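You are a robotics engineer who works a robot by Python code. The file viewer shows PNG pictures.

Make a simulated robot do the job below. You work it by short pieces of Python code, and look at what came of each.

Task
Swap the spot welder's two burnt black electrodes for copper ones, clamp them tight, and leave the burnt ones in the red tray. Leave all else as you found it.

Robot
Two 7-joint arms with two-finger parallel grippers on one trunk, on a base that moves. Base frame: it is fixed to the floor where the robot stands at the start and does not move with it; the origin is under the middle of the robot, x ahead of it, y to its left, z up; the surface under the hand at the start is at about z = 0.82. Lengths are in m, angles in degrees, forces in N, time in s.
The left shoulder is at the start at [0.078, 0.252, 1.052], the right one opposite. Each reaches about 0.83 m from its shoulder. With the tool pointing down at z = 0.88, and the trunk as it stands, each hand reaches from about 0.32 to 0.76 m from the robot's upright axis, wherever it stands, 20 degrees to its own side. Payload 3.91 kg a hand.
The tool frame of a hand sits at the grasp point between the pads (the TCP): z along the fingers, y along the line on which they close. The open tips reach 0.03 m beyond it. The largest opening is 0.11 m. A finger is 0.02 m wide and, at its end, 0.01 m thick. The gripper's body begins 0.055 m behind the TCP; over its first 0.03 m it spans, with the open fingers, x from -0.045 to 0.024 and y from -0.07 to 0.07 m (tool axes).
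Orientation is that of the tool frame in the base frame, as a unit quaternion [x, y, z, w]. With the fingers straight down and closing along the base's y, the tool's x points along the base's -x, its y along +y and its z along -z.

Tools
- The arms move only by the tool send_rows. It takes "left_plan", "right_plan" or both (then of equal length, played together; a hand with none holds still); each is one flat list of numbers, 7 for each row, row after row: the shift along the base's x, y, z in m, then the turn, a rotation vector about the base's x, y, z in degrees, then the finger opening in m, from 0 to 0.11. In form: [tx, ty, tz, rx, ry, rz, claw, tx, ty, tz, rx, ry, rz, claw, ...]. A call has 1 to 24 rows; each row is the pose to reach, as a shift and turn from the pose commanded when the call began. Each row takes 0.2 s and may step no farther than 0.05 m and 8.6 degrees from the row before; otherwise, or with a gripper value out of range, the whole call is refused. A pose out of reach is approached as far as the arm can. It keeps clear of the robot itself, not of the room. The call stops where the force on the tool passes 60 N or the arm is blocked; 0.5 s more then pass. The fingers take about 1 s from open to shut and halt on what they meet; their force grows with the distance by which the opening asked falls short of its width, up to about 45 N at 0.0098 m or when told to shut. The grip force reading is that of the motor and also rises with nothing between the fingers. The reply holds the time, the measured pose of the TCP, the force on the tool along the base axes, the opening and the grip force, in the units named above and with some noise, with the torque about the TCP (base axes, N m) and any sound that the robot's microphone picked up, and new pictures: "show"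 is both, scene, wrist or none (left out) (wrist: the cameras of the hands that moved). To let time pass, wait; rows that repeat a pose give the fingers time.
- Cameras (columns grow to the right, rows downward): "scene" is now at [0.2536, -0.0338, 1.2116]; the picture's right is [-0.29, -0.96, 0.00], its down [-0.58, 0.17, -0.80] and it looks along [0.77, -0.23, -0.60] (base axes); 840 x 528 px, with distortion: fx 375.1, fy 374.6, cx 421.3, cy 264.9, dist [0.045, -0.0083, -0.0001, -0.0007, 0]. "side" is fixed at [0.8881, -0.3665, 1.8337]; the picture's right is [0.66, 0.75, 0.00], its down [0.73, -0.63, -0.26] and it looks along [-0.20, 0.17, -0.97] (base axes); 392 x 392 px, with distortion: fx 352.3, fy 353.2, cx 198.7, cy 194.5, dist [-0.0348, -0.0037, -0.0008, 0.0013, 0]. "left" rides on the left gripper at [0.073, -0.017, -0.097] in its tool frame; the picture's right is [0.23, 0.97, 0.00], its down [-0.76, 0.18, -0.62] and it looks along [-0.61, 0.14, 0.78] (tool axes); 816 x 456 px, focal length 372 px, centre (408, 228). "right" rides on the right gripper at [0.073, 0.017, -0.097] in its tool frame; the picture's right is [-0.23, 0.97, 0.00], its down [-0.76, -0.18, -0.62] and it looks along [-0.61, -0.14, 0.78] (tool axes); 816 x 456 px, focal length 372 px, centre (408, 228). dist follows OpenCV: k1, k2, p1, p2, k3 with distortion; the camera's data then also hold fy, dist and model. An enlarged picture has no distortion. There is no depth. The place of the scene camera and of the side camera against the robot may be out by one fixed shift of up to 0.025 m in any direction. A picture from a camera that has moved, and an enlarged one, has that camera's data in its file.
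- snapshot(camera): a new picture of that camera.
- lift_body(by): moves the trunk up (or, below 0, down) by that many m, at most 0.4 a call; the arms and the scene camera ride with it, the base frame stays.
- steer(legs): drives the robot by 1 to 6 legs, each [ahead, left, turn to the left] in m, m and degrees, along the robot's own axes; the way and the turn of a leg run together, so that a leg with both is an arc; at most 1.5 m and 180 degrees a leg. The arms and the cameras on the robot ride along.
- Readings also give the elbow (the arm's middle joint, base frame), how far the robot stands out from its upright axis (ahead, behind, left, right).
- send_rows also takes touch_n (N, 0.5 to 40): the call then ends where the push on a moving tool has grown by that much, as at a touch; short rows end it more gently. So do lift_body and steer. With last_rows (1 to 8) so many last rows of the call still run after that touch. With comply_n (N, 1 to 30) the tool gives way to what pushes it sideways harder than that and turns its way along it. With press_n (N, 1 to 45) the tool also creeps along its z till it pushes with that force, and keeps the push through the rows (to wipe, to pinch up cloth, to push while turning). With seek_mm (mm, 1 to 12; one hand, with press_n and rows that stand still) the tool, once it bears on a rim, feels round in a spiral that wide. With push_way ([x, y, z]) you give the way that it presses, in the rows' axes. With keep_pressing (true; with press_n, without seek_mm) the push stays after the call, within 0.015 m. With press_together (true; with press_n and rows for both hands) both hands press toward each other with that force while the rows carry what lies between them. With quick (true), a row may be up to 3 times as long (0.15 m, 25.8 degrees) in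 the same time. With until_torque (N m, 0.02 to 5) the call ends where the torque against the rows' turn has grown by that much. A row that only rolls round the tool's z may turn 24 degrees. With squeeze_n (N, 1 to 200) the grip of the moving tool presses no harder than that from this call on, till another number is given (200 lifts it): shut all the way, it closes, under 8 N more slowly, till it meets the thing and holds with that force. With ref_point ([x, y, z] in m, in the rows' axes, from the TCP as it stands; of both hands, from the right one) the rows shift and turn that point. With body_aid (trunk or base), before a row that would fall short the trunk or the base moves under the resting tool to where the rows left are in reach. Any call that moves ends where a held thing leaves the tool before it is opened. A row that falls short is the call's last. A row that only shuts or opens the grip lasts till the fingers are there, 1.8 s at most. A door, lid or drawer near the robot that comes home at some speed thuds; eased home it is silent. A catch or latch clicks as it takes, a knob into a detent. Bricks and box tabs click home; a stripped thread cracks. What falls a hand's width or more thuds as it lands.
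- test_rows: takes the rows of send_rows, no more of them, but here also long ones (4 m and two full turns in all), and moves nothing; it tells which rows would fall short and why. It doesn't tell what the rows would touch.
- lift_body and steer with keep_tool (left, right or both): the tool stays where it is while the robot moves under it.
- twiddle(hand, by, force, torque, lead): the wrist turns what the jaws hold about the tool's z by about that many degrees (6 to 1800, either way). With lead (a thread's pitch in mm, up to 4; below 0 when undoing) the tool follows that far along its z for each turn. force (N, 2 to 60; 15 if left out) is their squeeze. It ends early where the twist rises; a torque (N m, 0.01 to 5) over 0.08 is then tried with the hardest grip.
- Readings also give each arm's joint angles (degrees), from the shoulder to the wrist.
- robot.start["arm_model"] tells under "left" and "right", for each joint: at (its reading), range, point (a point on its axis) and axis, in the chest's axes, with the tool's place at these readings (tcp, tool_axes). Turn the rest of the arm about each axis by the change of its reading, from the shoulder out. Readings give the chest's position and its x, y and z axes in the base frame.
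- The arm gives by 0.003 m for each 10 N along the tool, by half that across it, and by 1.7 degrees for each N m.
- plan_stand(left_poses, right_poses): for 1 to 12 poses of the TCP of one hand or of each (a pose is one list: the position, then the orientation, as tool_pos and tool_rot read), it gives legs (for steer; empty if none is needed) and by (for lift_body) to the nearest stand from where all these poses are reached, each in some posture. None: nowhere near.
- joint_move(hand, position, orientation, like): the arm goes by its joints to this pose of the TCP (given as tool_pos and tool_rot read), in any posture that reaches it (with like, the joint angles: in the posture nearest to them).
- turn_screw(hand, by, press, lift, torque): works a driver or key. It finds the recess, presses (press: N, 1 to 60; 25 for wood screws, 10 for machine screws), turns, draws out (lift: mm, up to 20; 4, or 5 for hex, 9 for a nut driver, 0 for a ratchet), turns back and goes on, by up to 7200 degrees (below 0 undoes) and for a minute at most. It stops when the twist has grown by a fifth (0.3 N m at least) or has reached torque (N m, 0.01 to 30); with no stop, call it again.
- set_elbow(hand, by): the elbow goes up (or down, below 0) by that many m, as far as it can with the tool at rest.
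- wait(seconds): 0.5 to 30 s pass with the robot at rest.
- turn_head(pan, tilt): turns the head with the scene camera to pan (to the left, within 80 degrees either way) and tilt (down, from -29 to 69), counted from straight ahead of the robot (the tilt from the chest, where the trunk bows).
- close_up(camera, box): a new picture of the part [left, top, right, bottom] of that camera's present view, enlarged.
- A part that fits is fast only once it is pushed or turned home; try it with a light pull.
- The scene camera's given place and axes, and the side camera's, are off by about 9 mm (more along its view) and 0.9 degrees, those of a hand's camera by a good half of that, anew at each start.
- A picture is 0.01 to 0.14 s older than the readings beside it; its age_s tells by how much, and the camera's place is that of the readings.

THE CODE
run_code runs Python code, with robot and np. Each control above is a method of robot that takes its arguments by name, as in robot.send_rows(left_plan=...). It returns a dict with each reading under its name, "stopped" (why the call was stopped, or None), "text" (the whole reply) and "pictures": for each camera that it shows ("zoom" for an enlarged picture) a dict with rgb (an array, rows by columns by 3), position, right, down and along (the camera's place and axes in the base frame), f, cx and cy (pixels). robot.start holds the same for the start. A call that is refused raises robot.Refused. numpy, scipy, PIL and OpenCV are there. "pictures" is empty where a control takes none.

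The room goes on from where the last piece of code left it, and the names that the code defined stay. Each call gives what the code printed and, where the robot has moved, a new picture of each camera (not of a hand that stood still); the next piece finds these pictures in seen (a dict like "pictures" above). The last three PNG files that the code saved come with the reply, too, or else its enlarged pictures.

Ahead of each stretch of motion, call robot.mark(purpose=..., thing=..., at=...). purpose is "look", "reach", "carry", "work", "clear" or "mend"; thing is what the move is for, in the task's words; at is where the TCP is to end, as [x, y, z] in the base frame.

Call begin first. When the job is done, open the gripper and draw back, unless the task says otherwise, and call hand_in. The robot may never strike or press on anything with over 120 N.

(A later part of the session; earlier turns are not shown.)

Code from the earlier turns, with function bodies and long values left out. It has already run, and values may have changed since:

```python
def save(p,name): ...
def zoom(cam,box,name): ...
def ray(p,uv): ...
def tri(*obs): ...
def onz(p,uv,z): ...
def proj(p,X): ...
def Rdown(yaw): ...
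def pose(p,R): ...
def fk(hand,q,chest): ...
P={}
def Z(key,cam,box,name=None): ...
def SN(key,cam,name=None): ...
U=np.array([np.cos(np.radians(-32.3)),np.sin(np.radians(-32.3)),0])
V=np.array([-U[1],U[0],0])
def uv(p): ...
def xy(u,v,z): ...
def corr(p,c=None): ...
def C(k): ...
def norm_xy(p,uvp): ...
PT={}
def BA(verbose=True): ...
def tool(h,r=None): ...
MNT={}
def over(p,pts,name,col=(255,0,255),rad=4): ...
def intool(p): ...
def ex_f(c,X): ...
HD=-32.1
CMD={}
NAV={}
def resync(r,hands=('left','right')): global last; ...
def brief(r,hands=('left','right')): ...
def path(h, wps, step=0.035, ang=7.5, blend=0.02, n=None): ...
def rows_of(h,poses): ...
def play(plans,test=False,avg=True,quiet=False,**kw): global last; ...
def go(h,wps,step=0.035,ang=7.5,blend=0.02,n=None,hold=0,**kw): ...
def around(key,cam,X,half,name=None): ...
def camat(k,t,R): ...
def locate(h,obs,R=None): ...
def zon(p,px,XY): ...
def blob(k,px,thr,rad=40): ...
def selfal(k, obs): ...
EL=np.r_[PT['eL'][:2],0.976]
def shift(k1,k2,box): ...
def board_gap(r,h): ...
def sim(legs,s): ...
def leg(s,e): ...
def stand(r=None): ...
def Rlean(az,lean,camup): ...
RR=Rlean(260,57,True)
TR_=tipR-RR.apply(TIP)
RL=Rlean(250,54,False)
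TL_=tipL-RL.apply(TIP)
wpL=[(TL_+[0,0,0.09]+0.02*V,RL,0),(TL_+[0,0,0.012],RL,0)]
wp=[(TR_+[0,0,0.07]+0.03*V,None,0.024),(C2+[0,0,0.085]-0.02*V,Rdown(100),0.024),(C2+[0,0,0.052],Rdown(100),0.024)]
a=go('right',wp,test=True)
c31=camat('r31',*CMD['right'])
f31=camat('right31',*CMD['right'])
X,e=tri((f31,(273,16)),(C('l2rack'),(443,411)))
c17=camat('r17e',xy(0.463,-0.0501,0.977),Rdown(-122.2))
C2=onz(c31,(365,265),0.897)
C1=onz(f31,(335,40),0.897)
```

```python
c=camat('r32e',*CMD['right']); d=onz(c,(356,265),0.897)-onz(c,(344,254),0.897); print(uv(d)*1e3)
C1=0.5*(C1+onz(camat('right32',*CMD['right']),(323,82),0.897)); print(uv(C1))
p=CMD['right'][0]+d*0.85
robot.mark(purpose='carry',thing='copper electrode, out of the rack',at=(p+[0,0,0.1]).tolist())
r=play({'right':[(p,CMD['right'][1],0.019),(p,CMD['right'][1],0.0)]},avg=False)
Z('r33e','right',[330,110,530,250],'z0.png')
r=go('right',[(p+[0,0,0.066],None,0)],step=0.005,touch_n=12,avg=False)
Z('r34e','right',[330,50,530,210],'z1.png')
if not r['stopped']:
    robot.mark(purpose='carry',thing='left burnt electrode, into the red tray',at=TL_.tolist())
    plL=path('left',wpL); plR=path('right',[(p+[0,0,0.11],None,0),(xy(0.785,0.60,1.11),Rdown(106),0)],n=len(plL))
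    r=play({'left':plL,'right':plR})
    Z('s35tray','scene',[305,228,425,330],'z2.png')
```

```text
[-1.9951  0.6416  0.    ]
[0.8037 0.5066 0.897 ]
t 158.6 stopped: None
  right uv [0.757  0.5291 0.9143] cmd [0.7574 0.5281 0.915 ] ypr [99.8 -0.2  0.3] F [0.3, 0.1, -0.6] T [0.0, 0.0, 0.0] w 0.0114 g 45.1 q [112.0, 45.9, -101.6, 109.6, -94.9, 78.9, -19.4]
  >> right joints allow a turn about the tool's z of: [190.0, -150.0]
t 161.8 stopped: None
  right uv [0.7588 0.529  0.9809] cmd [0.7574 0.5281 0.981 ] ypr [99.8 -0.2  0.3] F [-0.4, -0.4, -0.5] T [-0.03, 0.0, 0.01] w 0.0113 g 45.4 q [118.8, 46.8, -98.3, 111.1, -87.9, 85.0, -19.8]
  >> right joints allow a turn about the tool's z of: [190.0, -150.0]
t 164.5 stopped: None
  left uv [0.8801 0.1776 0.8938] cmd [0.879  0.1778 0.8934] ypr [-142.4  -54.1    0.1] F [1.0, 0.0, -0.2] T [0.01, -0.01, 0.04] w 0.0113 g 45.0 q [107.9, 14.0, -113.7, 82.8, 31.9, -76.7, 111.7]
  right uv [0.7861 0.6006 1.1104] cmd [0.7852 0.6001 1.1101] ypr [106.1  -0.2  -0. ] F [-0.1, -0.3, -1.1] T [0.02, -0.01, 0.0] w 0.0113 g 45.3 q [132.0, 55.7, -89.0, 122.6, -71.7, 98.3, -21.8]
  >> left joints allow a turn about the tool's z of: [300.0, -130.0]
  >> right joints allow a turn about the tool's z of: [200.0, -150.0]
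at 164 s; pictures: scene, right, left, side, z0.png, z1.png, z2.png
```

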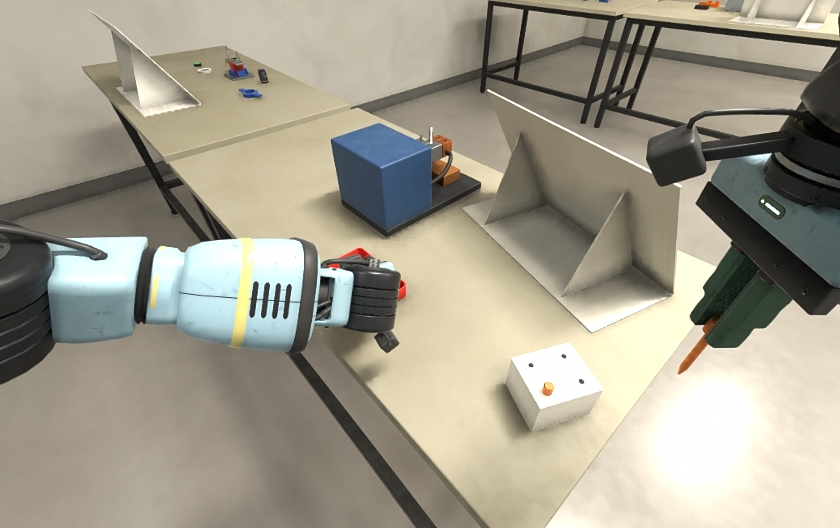

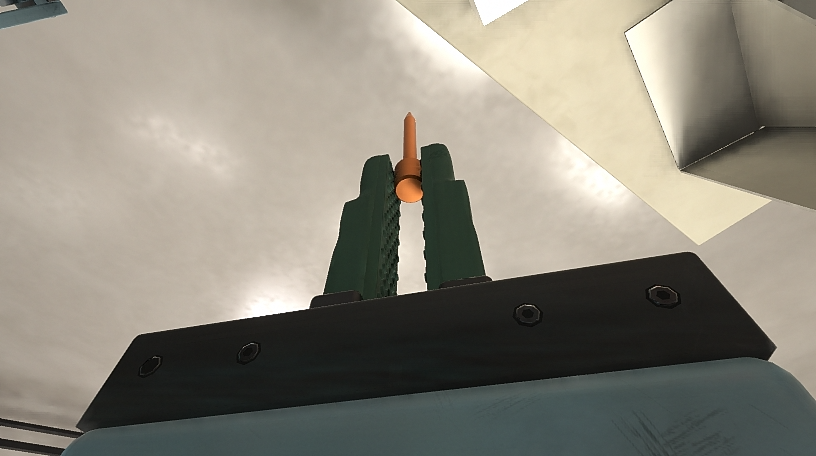

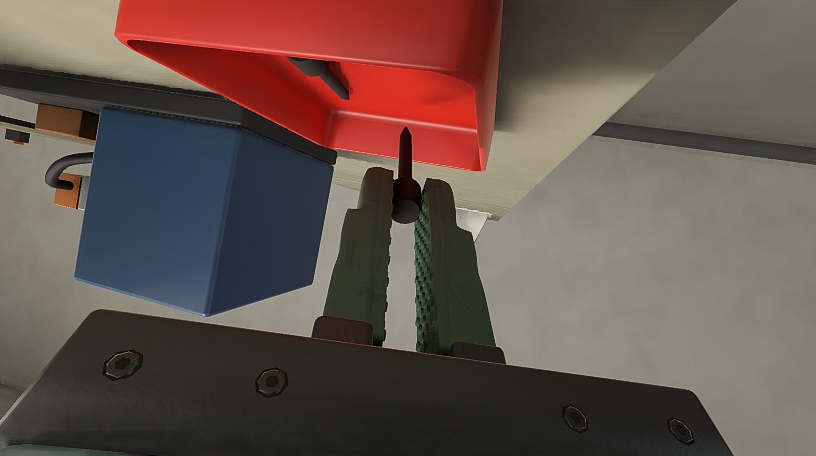

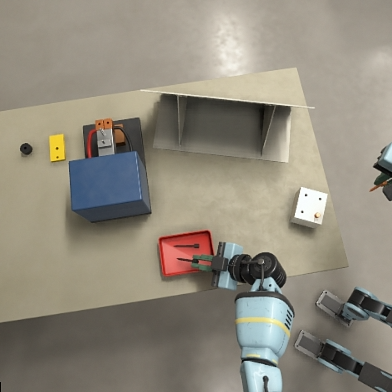

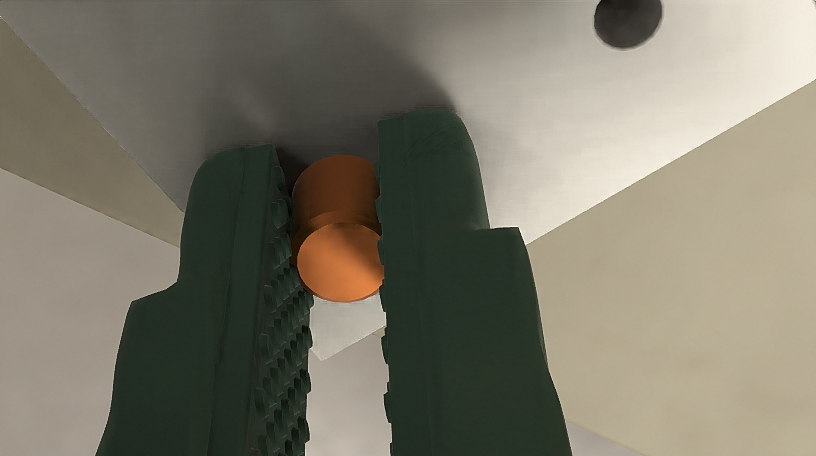

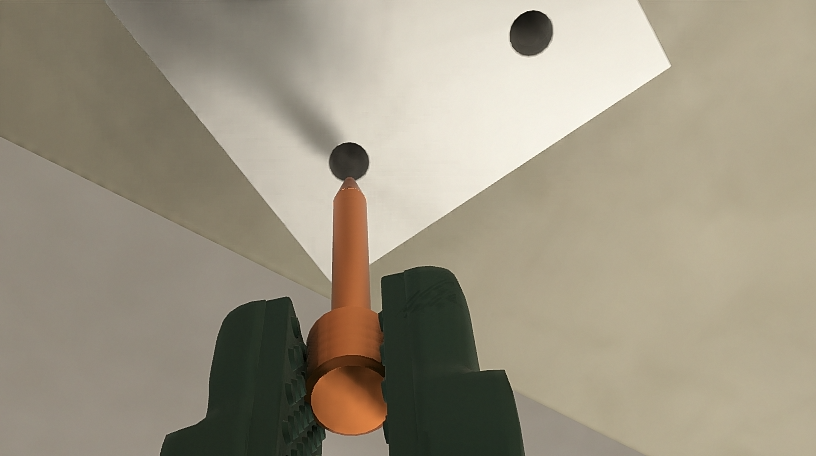

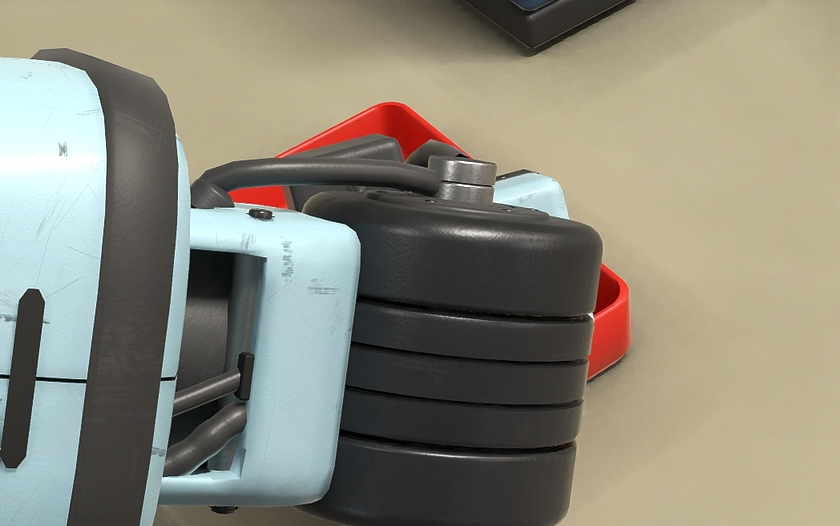

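```python
r=go('left',[(TL_-[0,0,0.0035],RL,0)],step=0.002,touch_n=2)
robot.mark(purpose='clear',thing='left burnt electrode',at=(TL_+[0,0,0.06]).tolist())
r=go('left',[(None,None,0.024)],quiet=True)
YL=-130
plL=path('left',[(TL_+[0,0,0.08]+0.02*V,None,0.024),(C1+[0,0,0.085]-0.02*V,Rdown(YL),0.024),(C1+[0,0,0.048],Rdown(YL),0.024)])
plR=path('right',[(xy(0.717,0.733,1.11),None,0)],n=7); plR+= [plR[-1]]*(len(plL)-7)
a=play({'left':plL,'right':plR},test=True)
if 'every row is in reach' in a['text']:
    robot.mark(purpose='reach',thing='second copper electrode in the rack',at=(C1+[0,0,0.018]).tolist())
    r=play({'left':plL,'right':plR})
    Z('l36e','left',[290,70,490,230]); over(camat('l36e',*CMD['left']),[C1,C2-[0,0,0.015]],'z1.png')
Z('s36tray','scene',[305,228,425,330],'z2.png')
```

```text
t 166.4 stopped: None
  left uv [0.8768 0.1782 0.8786] cmd [0.8775 0.1781 0.8778] ypr [-142.3  -54.3   -0. ] F [0.5, 0.0, 1.5] T [-0.05, 0.1, 0.0] w 0.0113 g 44.8 q [106.0, 12.9, -113.9, 80.5, 30.5, -76.0, 112.2]
  >> left joints allow a turn about the tool's z of: [300.0, -130.0]
13 rows: every row is in reach
t 170.1 stopped: None
  left uv [0.8038 0.5072 0.9445] cmd [0.8037 0.5067 0.9449] ypr [-129.8    0.2   -0.1] F [0.5, 0.8, -0.6] T [-0.06, 0.01, -0.01] w 0.0243 g 0.2 q [103.2, -16.2, -85.1, 62.8, 78.6, -92.4, 112.5]
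  right uv [0.7176 0.7344 1.11  ] cmd [0.7171 0.7332 1.11  ] ypr [106.1  -0.2  -0. ] F [0.2, -1.1, -0.1] T [0.0, 0.02, 0.02] w 0.0113 g 45.0 q [133.8, 82.4, -87.4, 127.8, -73.0, 106.6, -42.0]
  >> left joints allow a turn about the tool's z of: [280.0, -60.0]
  >> right joints allow a turn about the tool's z of: [210.0, -130.0]
at 170 s; pictures: scene, right, left, side, z1.png, z2.png
```

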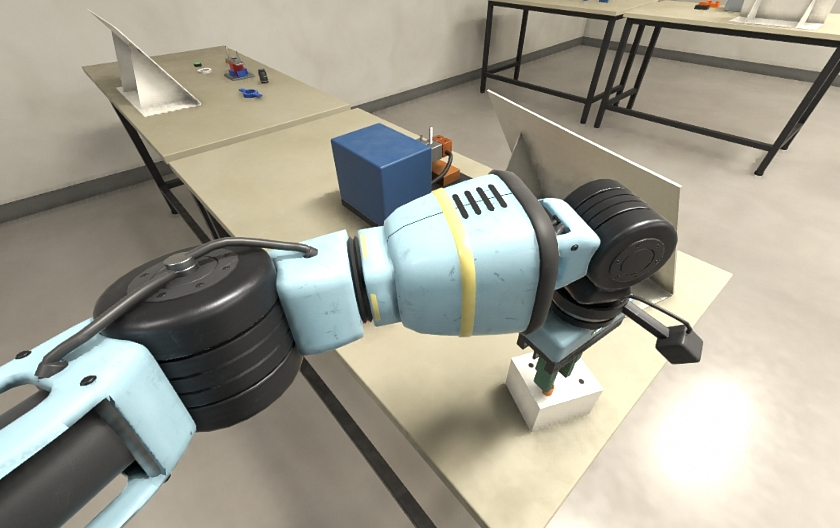

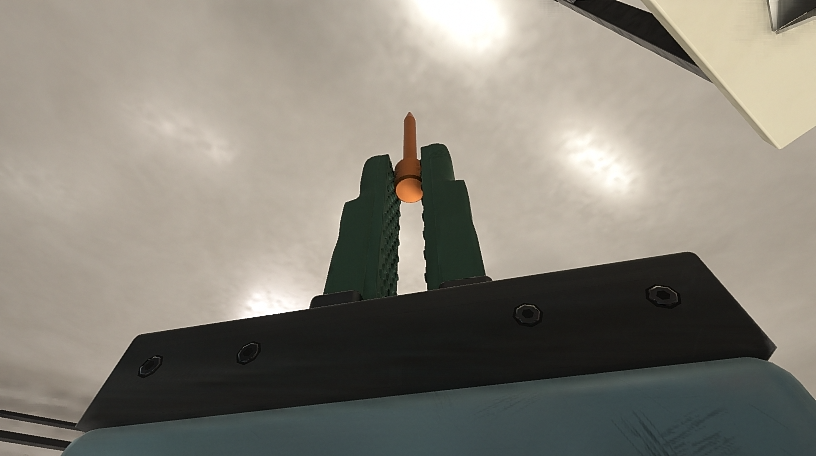

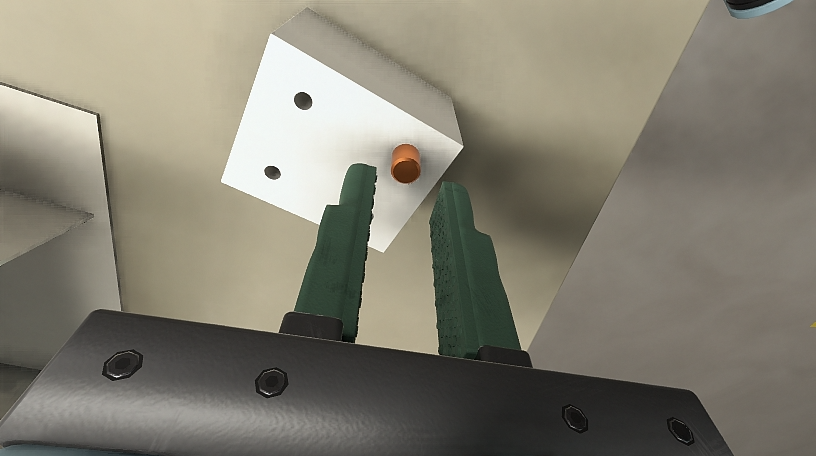

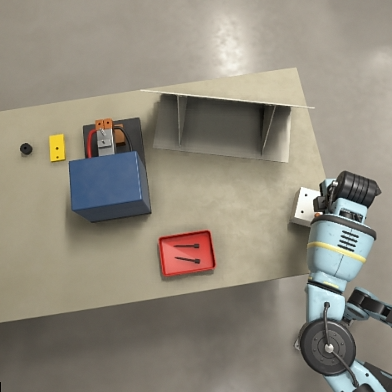

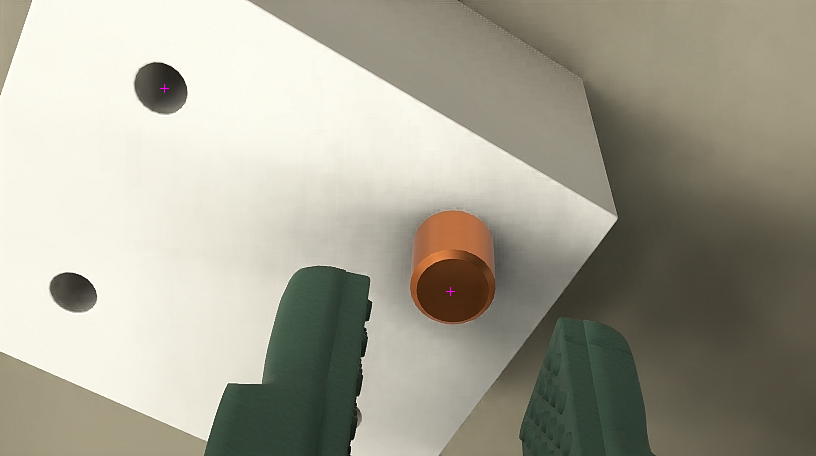

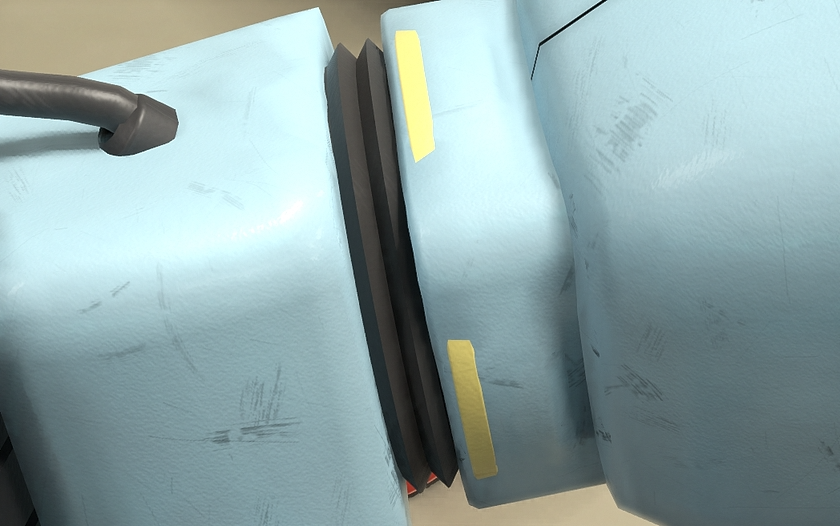

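```python
r=go('left',[(C1+[0,0,0.0185],None,0.024)],step=0.01,avg=False)
Z('l37e','left',[290,110,490,250]); over(camat('l37e',*CMD['left']),[np.r_[CMD['left'][0][:2],0.897]],'z1.png')
save(P['l24e'],'z2.png')
```

```text
t 171.0 stopped: None
  left uv [0.8027 0.507  0.9146] cmd [0.8037 0.5066 0.9155] ypr [-129.9    0.3   -0. ] F [0.1, 0.4, -0.3] T [0.01, 0.02, -0.01] w 0.0243 g 0.2 q [100.3, -16.4, -86.8, 61.6, 76.5, -90.1, 111.7]
  >> left joints allow a turn about the tool's z of: [280.0, -60.0]
at 171 s; pictures: scene, left, side, z1.png, z2.png
```

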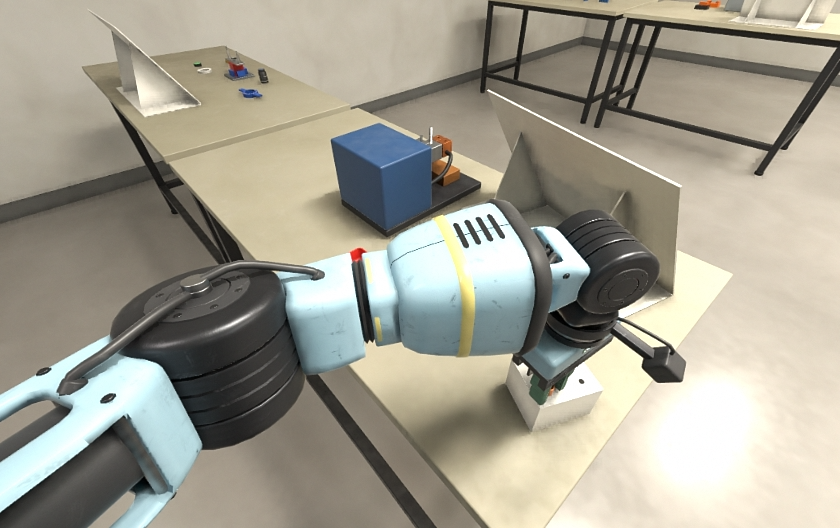

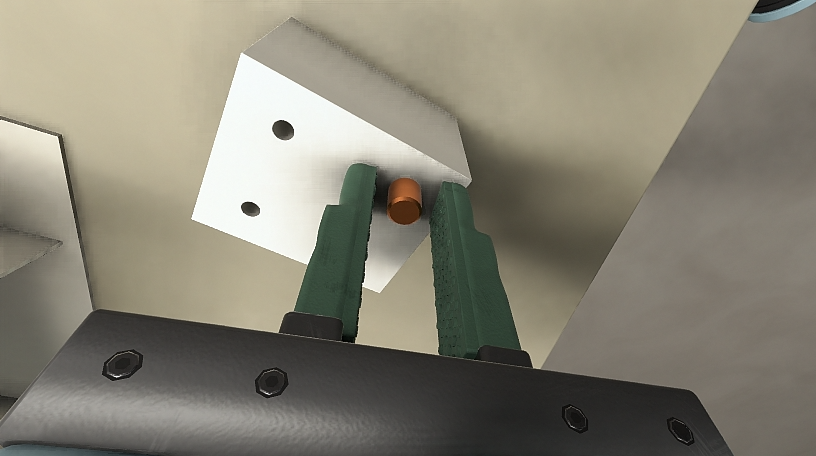

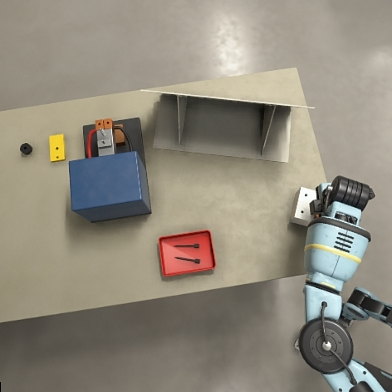

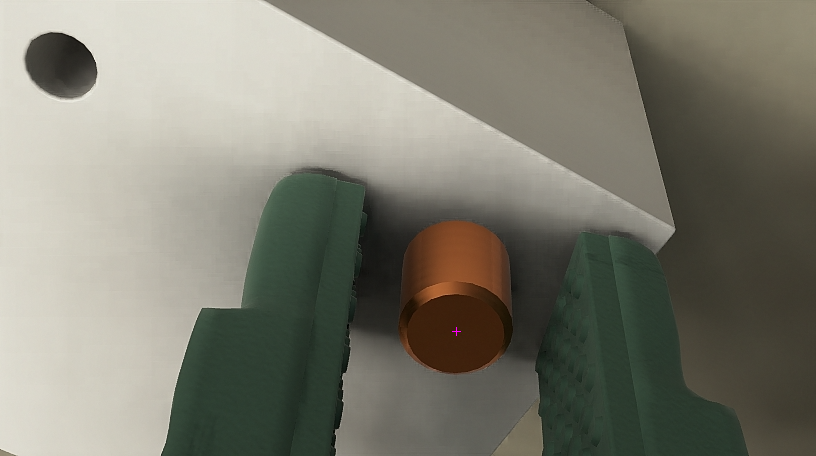

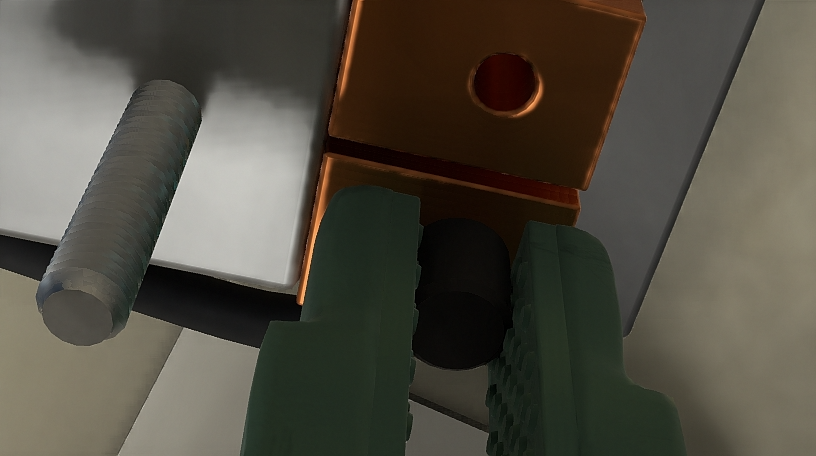

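```python
def rob(s,a,l,z):
    m=np.radians(s[2]); return xy(s[0]+a*np.cos(m)-l*np.sin(m),s[1]+a*np.sin(m)+l*np.cos(m),z)
S=stand(); PK=rob(S,0.40,0.08,1.11)
p=CMD['left'][0].copy()
robot.mark(purpose='carry',thing='second copper electrode, out of the rack',at=PK.tolist())
r=play({'left':[(p,CMD['left'][1],0.0)]},avg=False)
r=go('left',[(p+[0,0,0.066],None,0)],step=0.005,touch_n=12,avg=False)
Z('l38e','left',[290,70,490,230],'z1.png')
if not r['stopped']:
    r=go('left',[(p+[0,0,0.11],None,0),(PK,Rdown(YL+25),0)],blend=0.04)
Z('s38tray','scene',[305,228,425,330],'z2.png')
S=stand()
BW=[S,np.array([0.88,1.0,-90.]),np.array([0.33,1.01,-90.]),np.array([-0.11,0.62,0.]),np.array([-0.095,-0.015,0.])]
legs=[leg(BW[i],BW[i+1]) for i in range(4)]; print(np.round(legs,3))
fine=[[a/20,l/20,t/20] for a,l,t in legs for _ in range(20)]
bd=np.array([uv(PT['TR']+(PT['TL']-PT['TR'])*a)[:2]-[b,0] for a in np.linspace(0,1,30) for b in (0,0.03)])
for nm,(a,l) in dict(L=(0.40,0.08),R=(0.34,-0.38)).items():
    print(nm,min(np.linalg.norm(bd-uv(rob(s,a,l,1))[:2],axis=1).min() for s in sim(fine,S)))
```

```text
t 171.7 stopped: None
  left uv [0.8019 0.5064 0.9152] cmd [0.8037 0.5066 0.9155] ypr [-129.9    0.2   -0.1] F [-0.6, 0.0, -0.3] T [0.01, 0.01, 0.0] w 0.0111 g 45.1 q [100.3, -16.4, -86.8, 61.6, 76.5, -90.2, 111.7]
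  >> left joints allow a turn about the tool's z of: [280.0, -60.0]
t 174.9 stopped: None
  left uv [0.8029 0.507  0.9812] cmd [0.8037 0.5066 0.9815] ypr [-129.9    0.2   -0.1] F [0.4, -0.8, -0.8] T [0.0, 0.01, 0.0] w 0.0111 g 45.3 q [106.7, -16.1, -82.5, 63.6, 80.8, -95.5, 113.1]
  >> left joints allow a turn about the tool's z of: [280.0, -60.0]
t 177.2 stopped: None
  left uv [1.0193 0.384  1.1091] cmd [1.0218 0.3842 1.1099] ypr [-104.8   -0.1   -0.1] F [0.1, -0.3, -0.9] T [0.01, -0.02, -0.02] w 0.0111 g 44.8 q [124.9, 27.7, -81.2, 112.9, 105.6, -98.9, 146.4]
  >> left joints allow a turn about the tool's z of: [320.0, -30.0]
[[-0.126 -0.427 41.4  ]
 [-0.01  -0.55   0.   ]
 [-0.039 -0.652 90.   ]
 [ 0.015 -0.635  0.   ]]
L 0.1098775802841308
R 0.16955607591171565
at 177 s; pictures: scene, left, side, z1.png, z2.png
```

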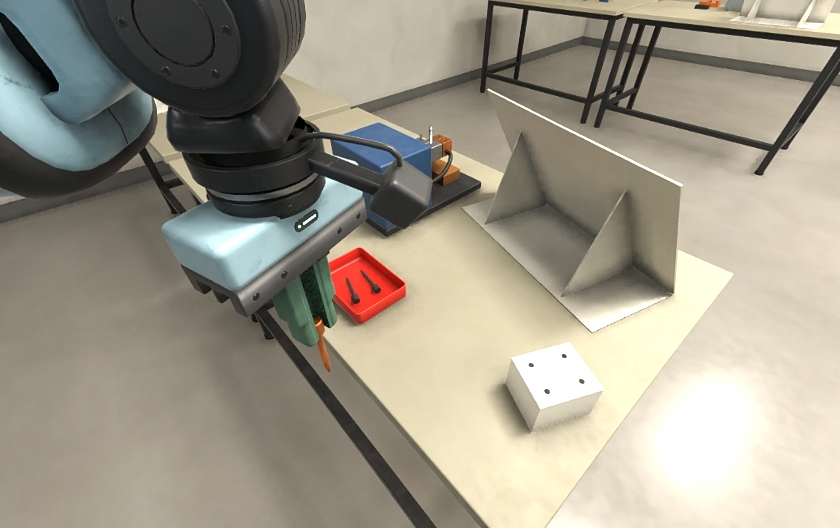

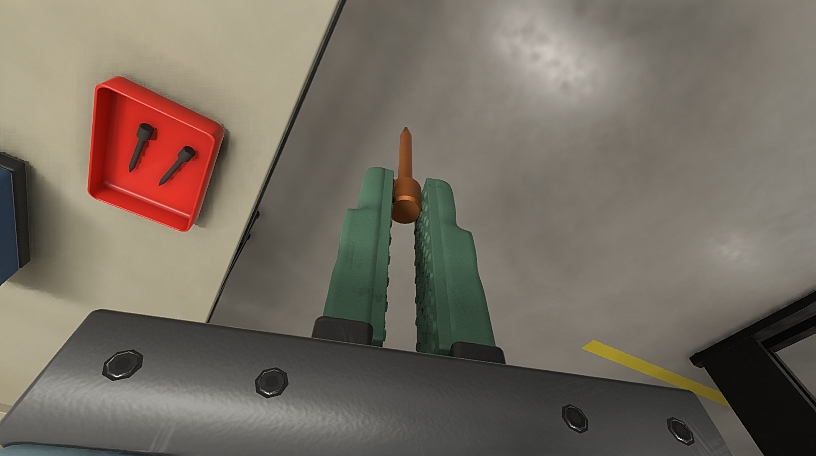

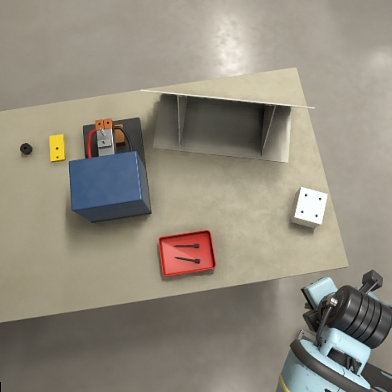

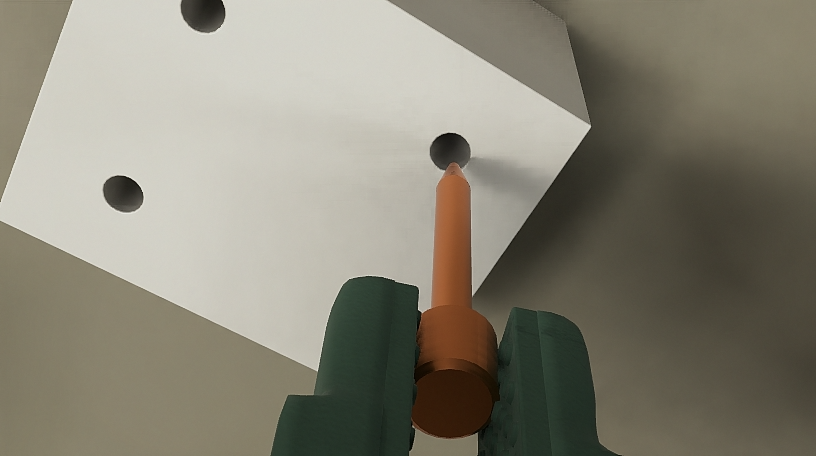

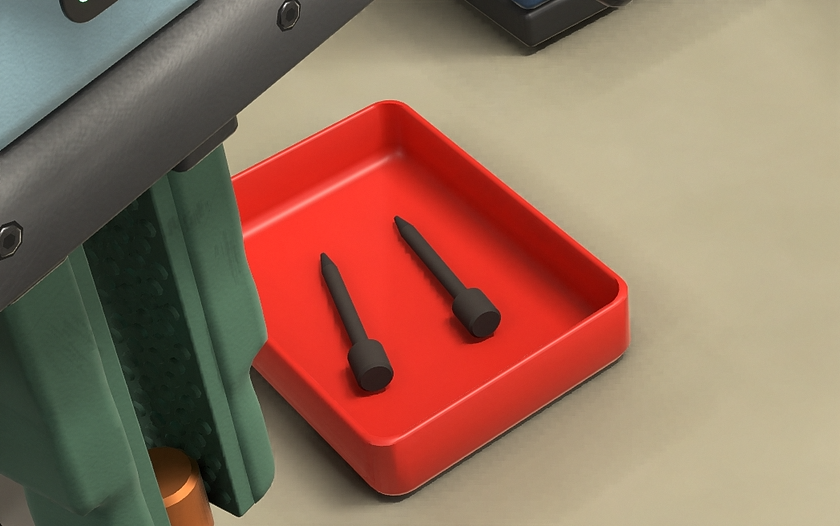

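```python
robot.mark(purpose='carry',thing='both copper electrodes, to the welder',at=(EL+[0,0,0.068]).tolist())
r=robot.steer(legs=legs); resync(r); print(r['text'],stand()); brief(r)
SN('scene39','scene'); around('s39w','scene',PT['hL'],55); over(C('s39w'),[PT[k] for k in ('hL','hR','stud','pin','LtL','RtR','LtB','RtB')],'z1.png')
SN('left39','left'); over(C('left39'),[PT[k] for k in ('hL','hR','stud','pin','TR','bb')],'z2.png')
```

```text
clock: 197.5
left_tool_pos: [0.2912, -0.1257, 1.1086]
left_tool_rot: [-0.238, 0.971, 0.001, 0.0]
left_contact_force: [-0.6, 0.1, 0.3]
left_ft_torque: [0.0, -0.03, -0.03]
left_gripper_width: 0.0111
left_grip_force: 44.9
left_joint angles: [124.8, 27.7, -81.2, 112.9, 105.5, -98.8, 146.2]
left_elbow: [0.4125, 0.1528, 1.2409]
right_tool_pos: [0.001, -0.4869, 1.11]
right_tool_rot: [0.872, 0.489, 0.0, 0.0]
right_contact_force: [-0.1, -0.8, -0.3]
right_ft_torque: [0.01, 0.0, 0.01]
right_gripper_width: 0.0113
right_grip_force: 45.5
right_joint angles: [134.0, 82.4, -87.1, 127.8, -72.7, 106.9, -42.0]
right_elbow: [-0.2833, -0.5425, 1.2028]
trunk travel left (down, up): [-0.434, 0.08]
robot x, y, heading: [-0.0864, 0.0166, -31.5]
stands out: [0.458, 0.28, 0.443, 0.647]
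chest position: [-0.0579, -0.0053, 1.1824]
chest axes: [[0.786, -0.4812, -0.3882], [0.5224, 0.8527, 0.0009], [0.3306, -0.2035, 0.9216]]
head pan, tilt: [0.0, 42.1]
cut short: leg 3 [-0.0819 -0.0321  0.8   ]
t 197.5 stopped: None
  left uv [0.3133 0.0494 1.1086] cmd [0.3133 0.0494 1.1086] ypr [27.5 -0.   0.1] F [-0.6, 0.1, 0.3] T [0.0, -0.03, -0.03] w 0.0111 g 44.9 q [124.8, 27.7, -81.2, 112.9, 105.5, -98.8, 146.2]
  right uv [ 0.261 -0.411  1.11 ] cmd [ 0.261 -0.411  1.11 ] ypr [-121.4    0.     0. ] F [-0.1, -0.8, -0.3] T [0.01, 0.0, 0.01] w 0.0113 g 45.5 q [134.0, 82.4, -87.1, 127.8, -72.7, 106.9, -42.0]
  >> cut short: leg 3
at 198 s; pictures: scene, right, left, side, z1.png, z2.png
```

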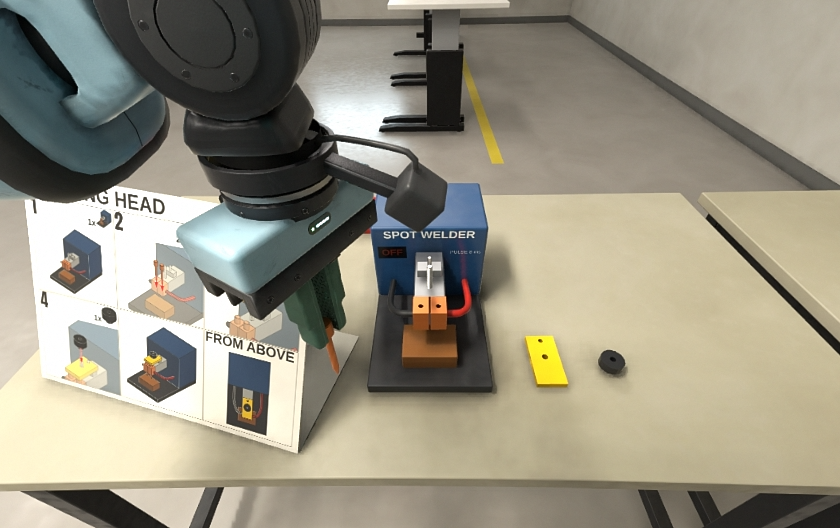

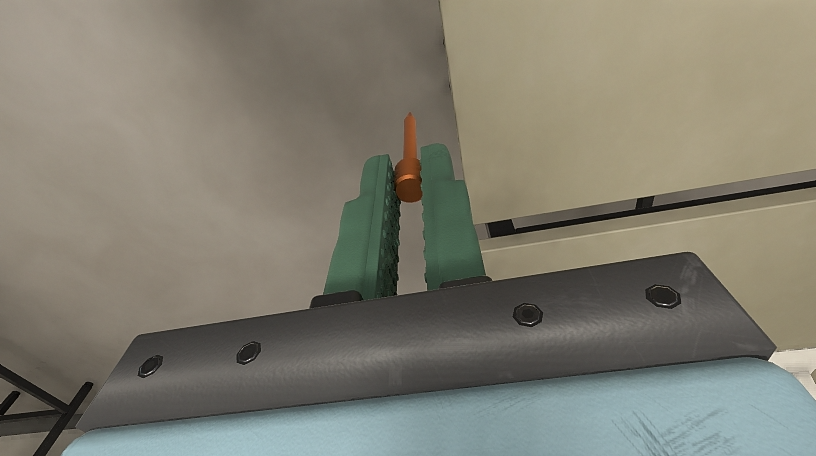

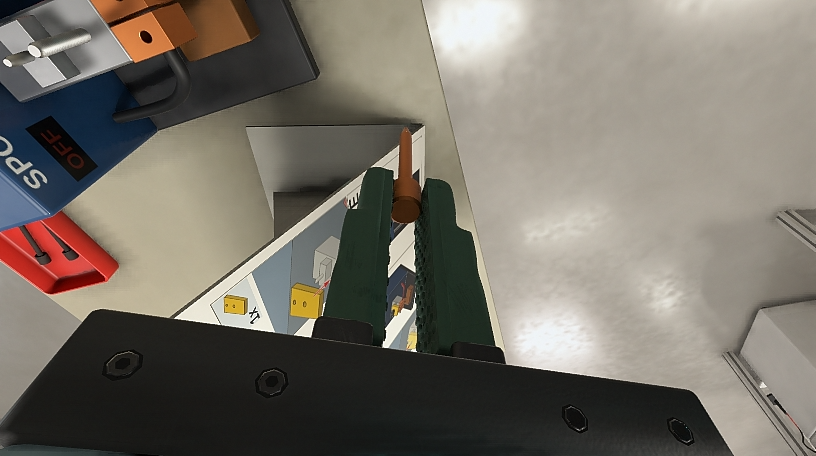

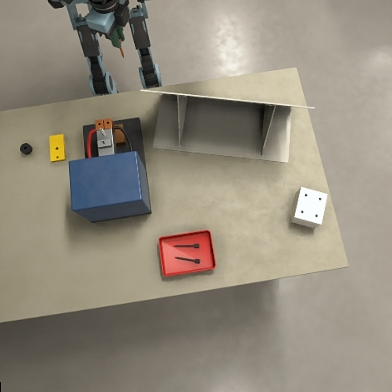

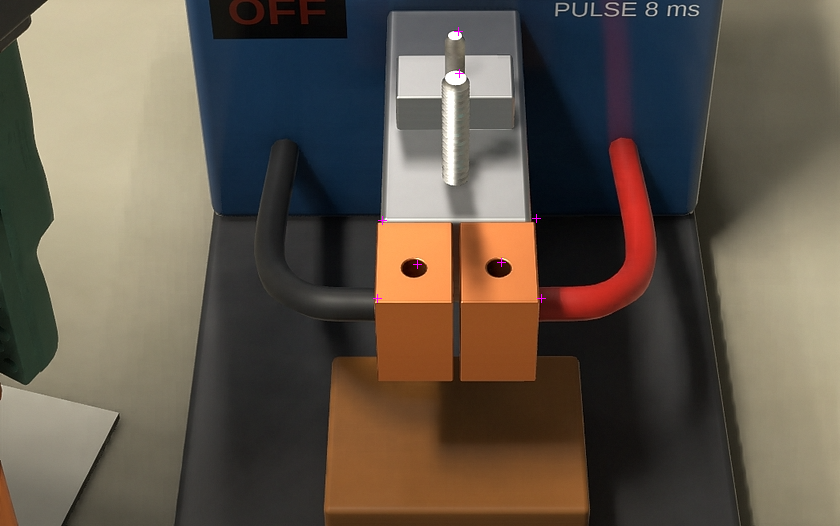

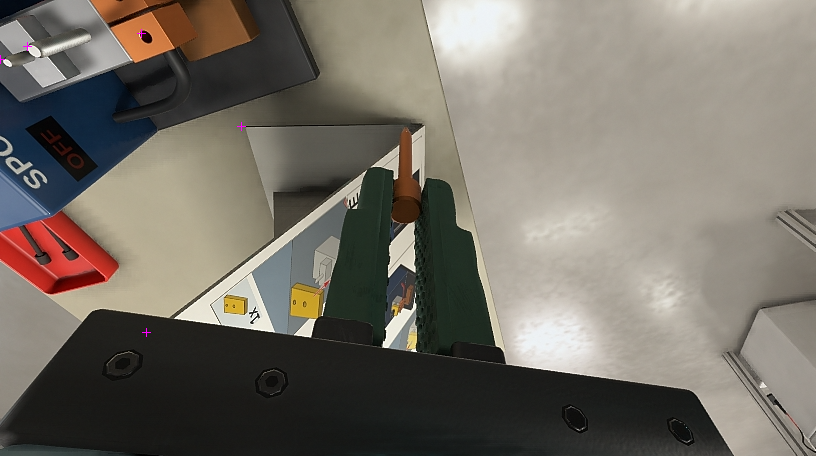

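```python
CMD['left'][0]=0.5*(CMD['left'][0]+P['left39']['position']-CMD['left'][1].apply(MNT['left'][0]));NAV['left']=2
HL=np.r_[PT['hL'][:2],1.0442]
wp=[(HL+[0,0,0.03]-0.01*U,Rdown(HD+88),0),(HL,Rdown(HD+90),0)]
a=go('left',wp,step=0.025,test=True)
if 'every row is in reach' in a['text']:
    robot.mark(purpose='carry',thing='copper electrode, into the left holder',at=EL.tolist())
    r=go('left',wp,step=0.025); print('gap',board_gap(r,'left'))
    Z('l40e','left',[290,70,490,230],'z1.png'); Z('s40w','scene',[385,255,475,345],'z2.png')
```

```text
8 rows: every row is in reach
t 199.6 stopped: None
  left uv [ 0.4637 -0.0223  1.0421] cmd [ 0.4633 -0.0241  1.0435] ypr [57.9 -0.1 -0.1] F [-0.5, 0.7, -0.5] T [-0.01, -0.01, 0.01] w 0.0111 g 45.0 q [119.2, 7.6, -89.4, 71.7, 95.4, -93.4, 153.7]
  >> left joints allow a turn about the tool's z of: [320.0, -20.0]
gap 0.08643449931788914
at 200 s; pictures: scene, left, side, z1.png, z2.png
```

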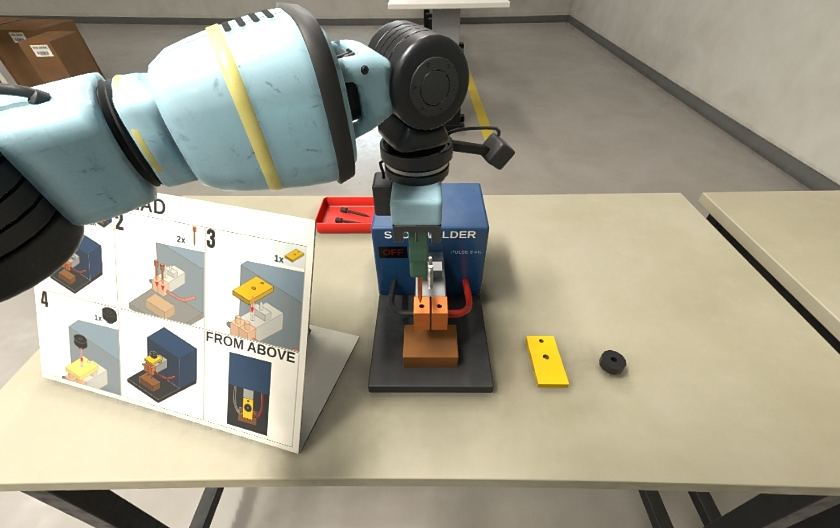

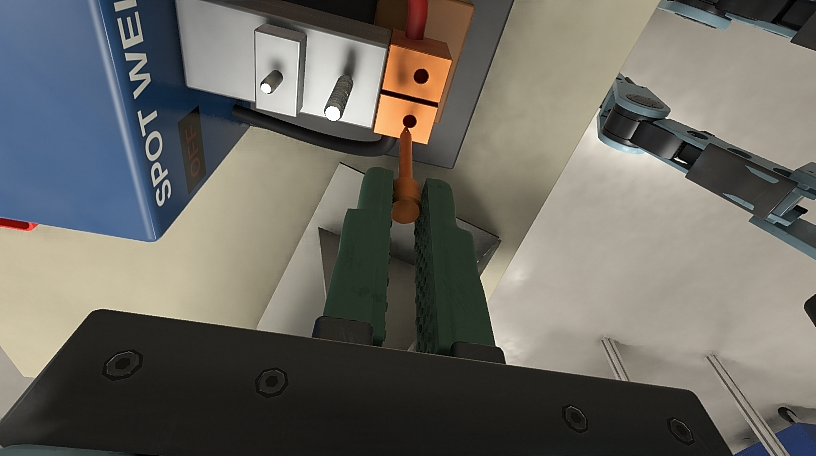

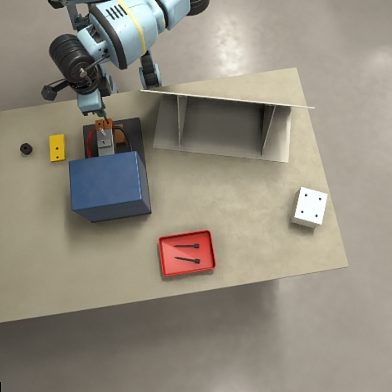

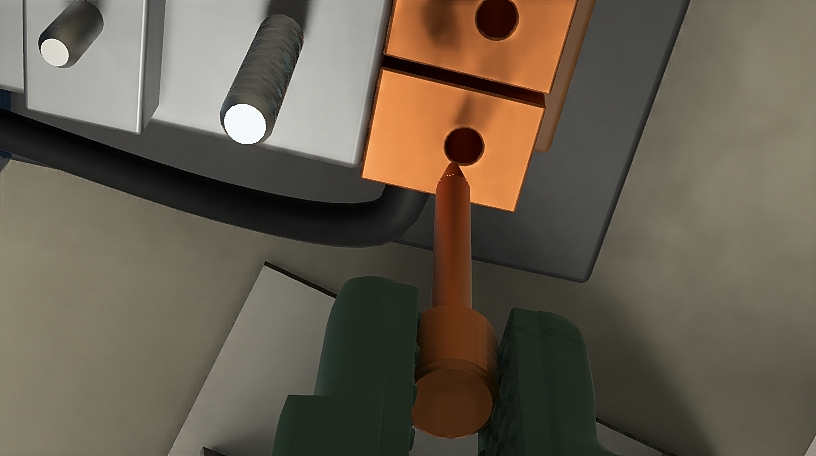

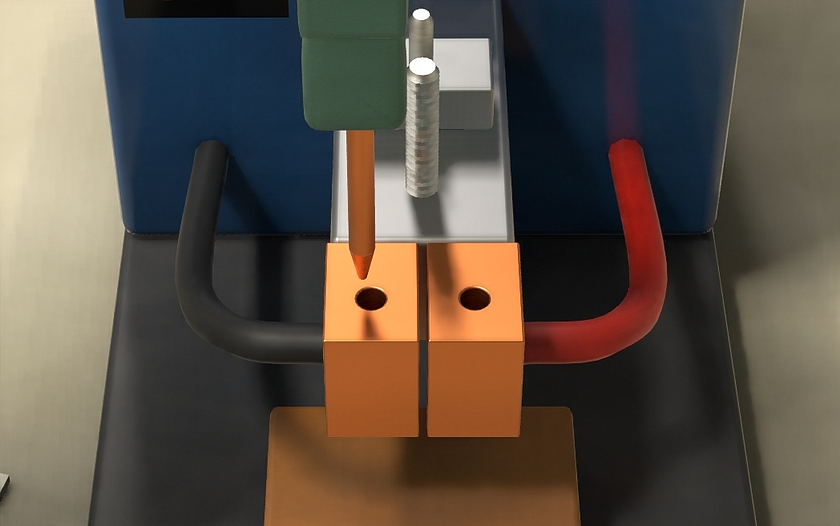

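```python
def tipoff(h,kh,ks,tip_h,tip_s,hole_h,hole_s,H):
    # shift both cameras so that their rays to the hole pass through H, then find the tip
    cs=[]
    for c,px in ((camat(kh,*CMD[h]),hole_h),(C(ks),hole_s)):
        o,d=ray(c,px); e=(H-o)-d*((H-o)@d); c=dict(c); c['position']=o+e; cs.append(c)
    X,e=tri((cs[0],tip_h),(cs[1],tip_s)); print('tip - hole (mm)',uv(X-H)*1e3,e); return X-H
d=tipoff('left','l40e','s40w',(453,165),(362.5,277),(464,146),(371,298.5),PT['hL'])
p=CMD['left'][0]-d+[0,0,0.0015]
r=go('left',[(p,None,0)],step=0.004,avg=False,touch_n=4)
Z('l41e','left',[290,70,490,230],'z1.png'); Z('s41w','scene',[385,255,475,345],'z2.png')
```

```text
tip - hole (mm) [1.6781 1.9102 5.5024] [0.0, 0.0]
t 200.3 stopped: None
  left uv [ 0.4626 -0.0246  1.0388] cmd [ 0.4616 -0.026   1.0395] ypr [57.9  0.   0. ] F [0.4, 0.8, 0.2] T [0.0, 0.03, -0.03] w 0.0111 g 45.0 q [118.8, 7.5, -89.5, 71.9, 95.1, -93.1, 153.9]
  >> left joints allow a turn about the tool's z of: [320.0, -20.0]
at 200 s; pictures: scene, left, side, z1.png, z2.png
```

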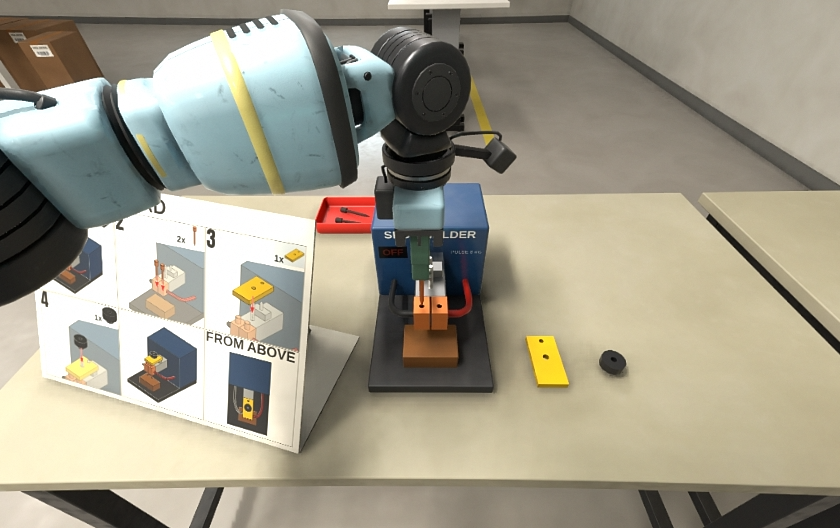

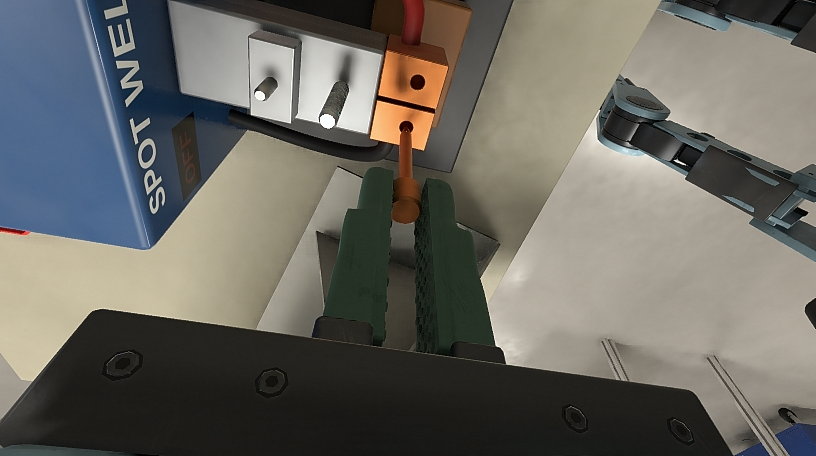

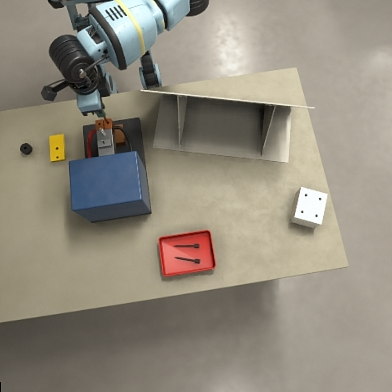

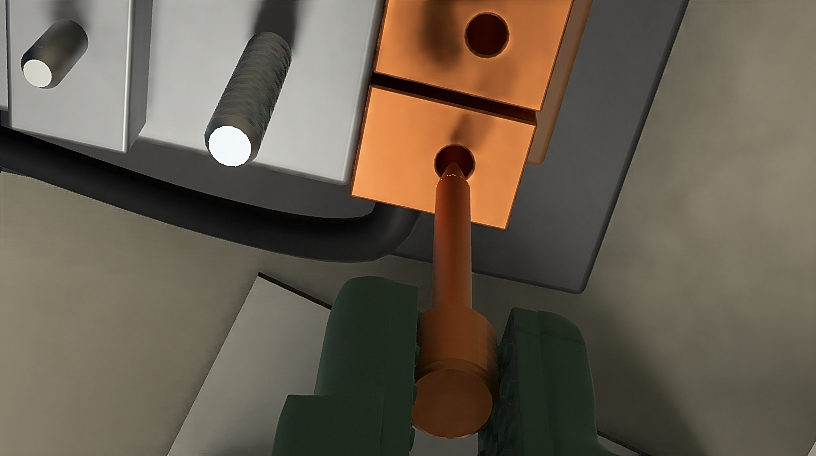

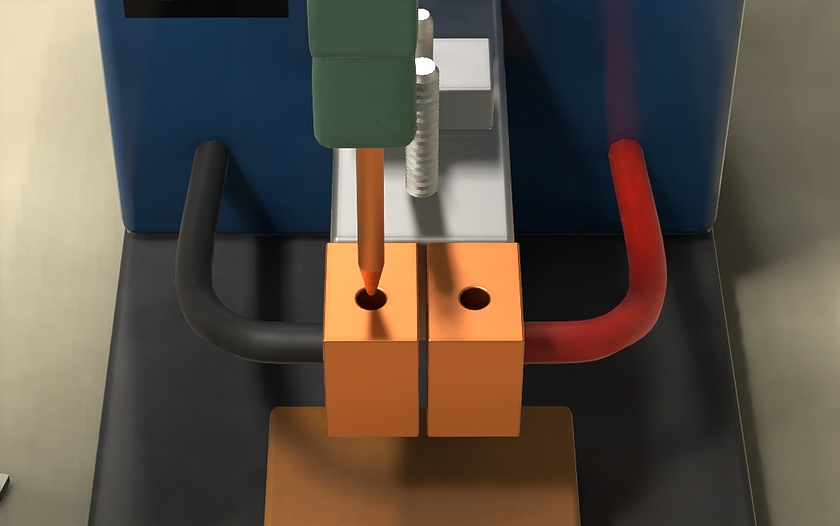

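```python
d=tipoff('left','l41e','s41w',(453,165),(371.5,293.5),(454.5,163),(371,298.5),PT['hL'])
p=CMD['left'][0]-np.r_[d[:2],0]*0.7
pl=[(p-[0,0,s],CMD['left'][1],0.0) for s in list(np.arange(0.005,0.0551,0.005))+[0.058,0.060,0.0615,0.063,0.0645,0.066]]
r=play({'left':pl},touch_n=7,avg=False); print('gap',board_gap(r,'left'))
Z('l42e','left',[290,110,490,250],'z1.png'); Z('s42w','scene',[385,255,475,345],'z2.png')
```

```text
tip - hole (mm) [ 0.3165 -0.1251  1.3769] [0.0, 0.0]
t 204.7 stopped: stopped in row 17 (left hand): the force on the tool changed by as much as was asked; the commanded pose now lies on the row's line, as far along as the tool got
  left uv [ 0.4618 -0.025   0.9765] cmd [ 0.4618 -0.025   0.9765] ypr [57.9 -0.3 -0. ] F [1.3, 2.4, 1.3] T [0.05, 0.0, -0.02] w 0.0112 g 45.0 q [113.7, 7.5, -92.7, 72.5, 91.5, -87.9, 154.4]
  >> left joints allow a turn about the tool's z of: [320.0, -10.0]
  >> stopped in row 17 (left hand): the force on the tool changed by as much as was asked; the commanded pose now lies on the row's line, as far along as the tool got
gap 0.03843992993612309
at 205 s; pictures: scene, left, side, z1.png, z2.png
```

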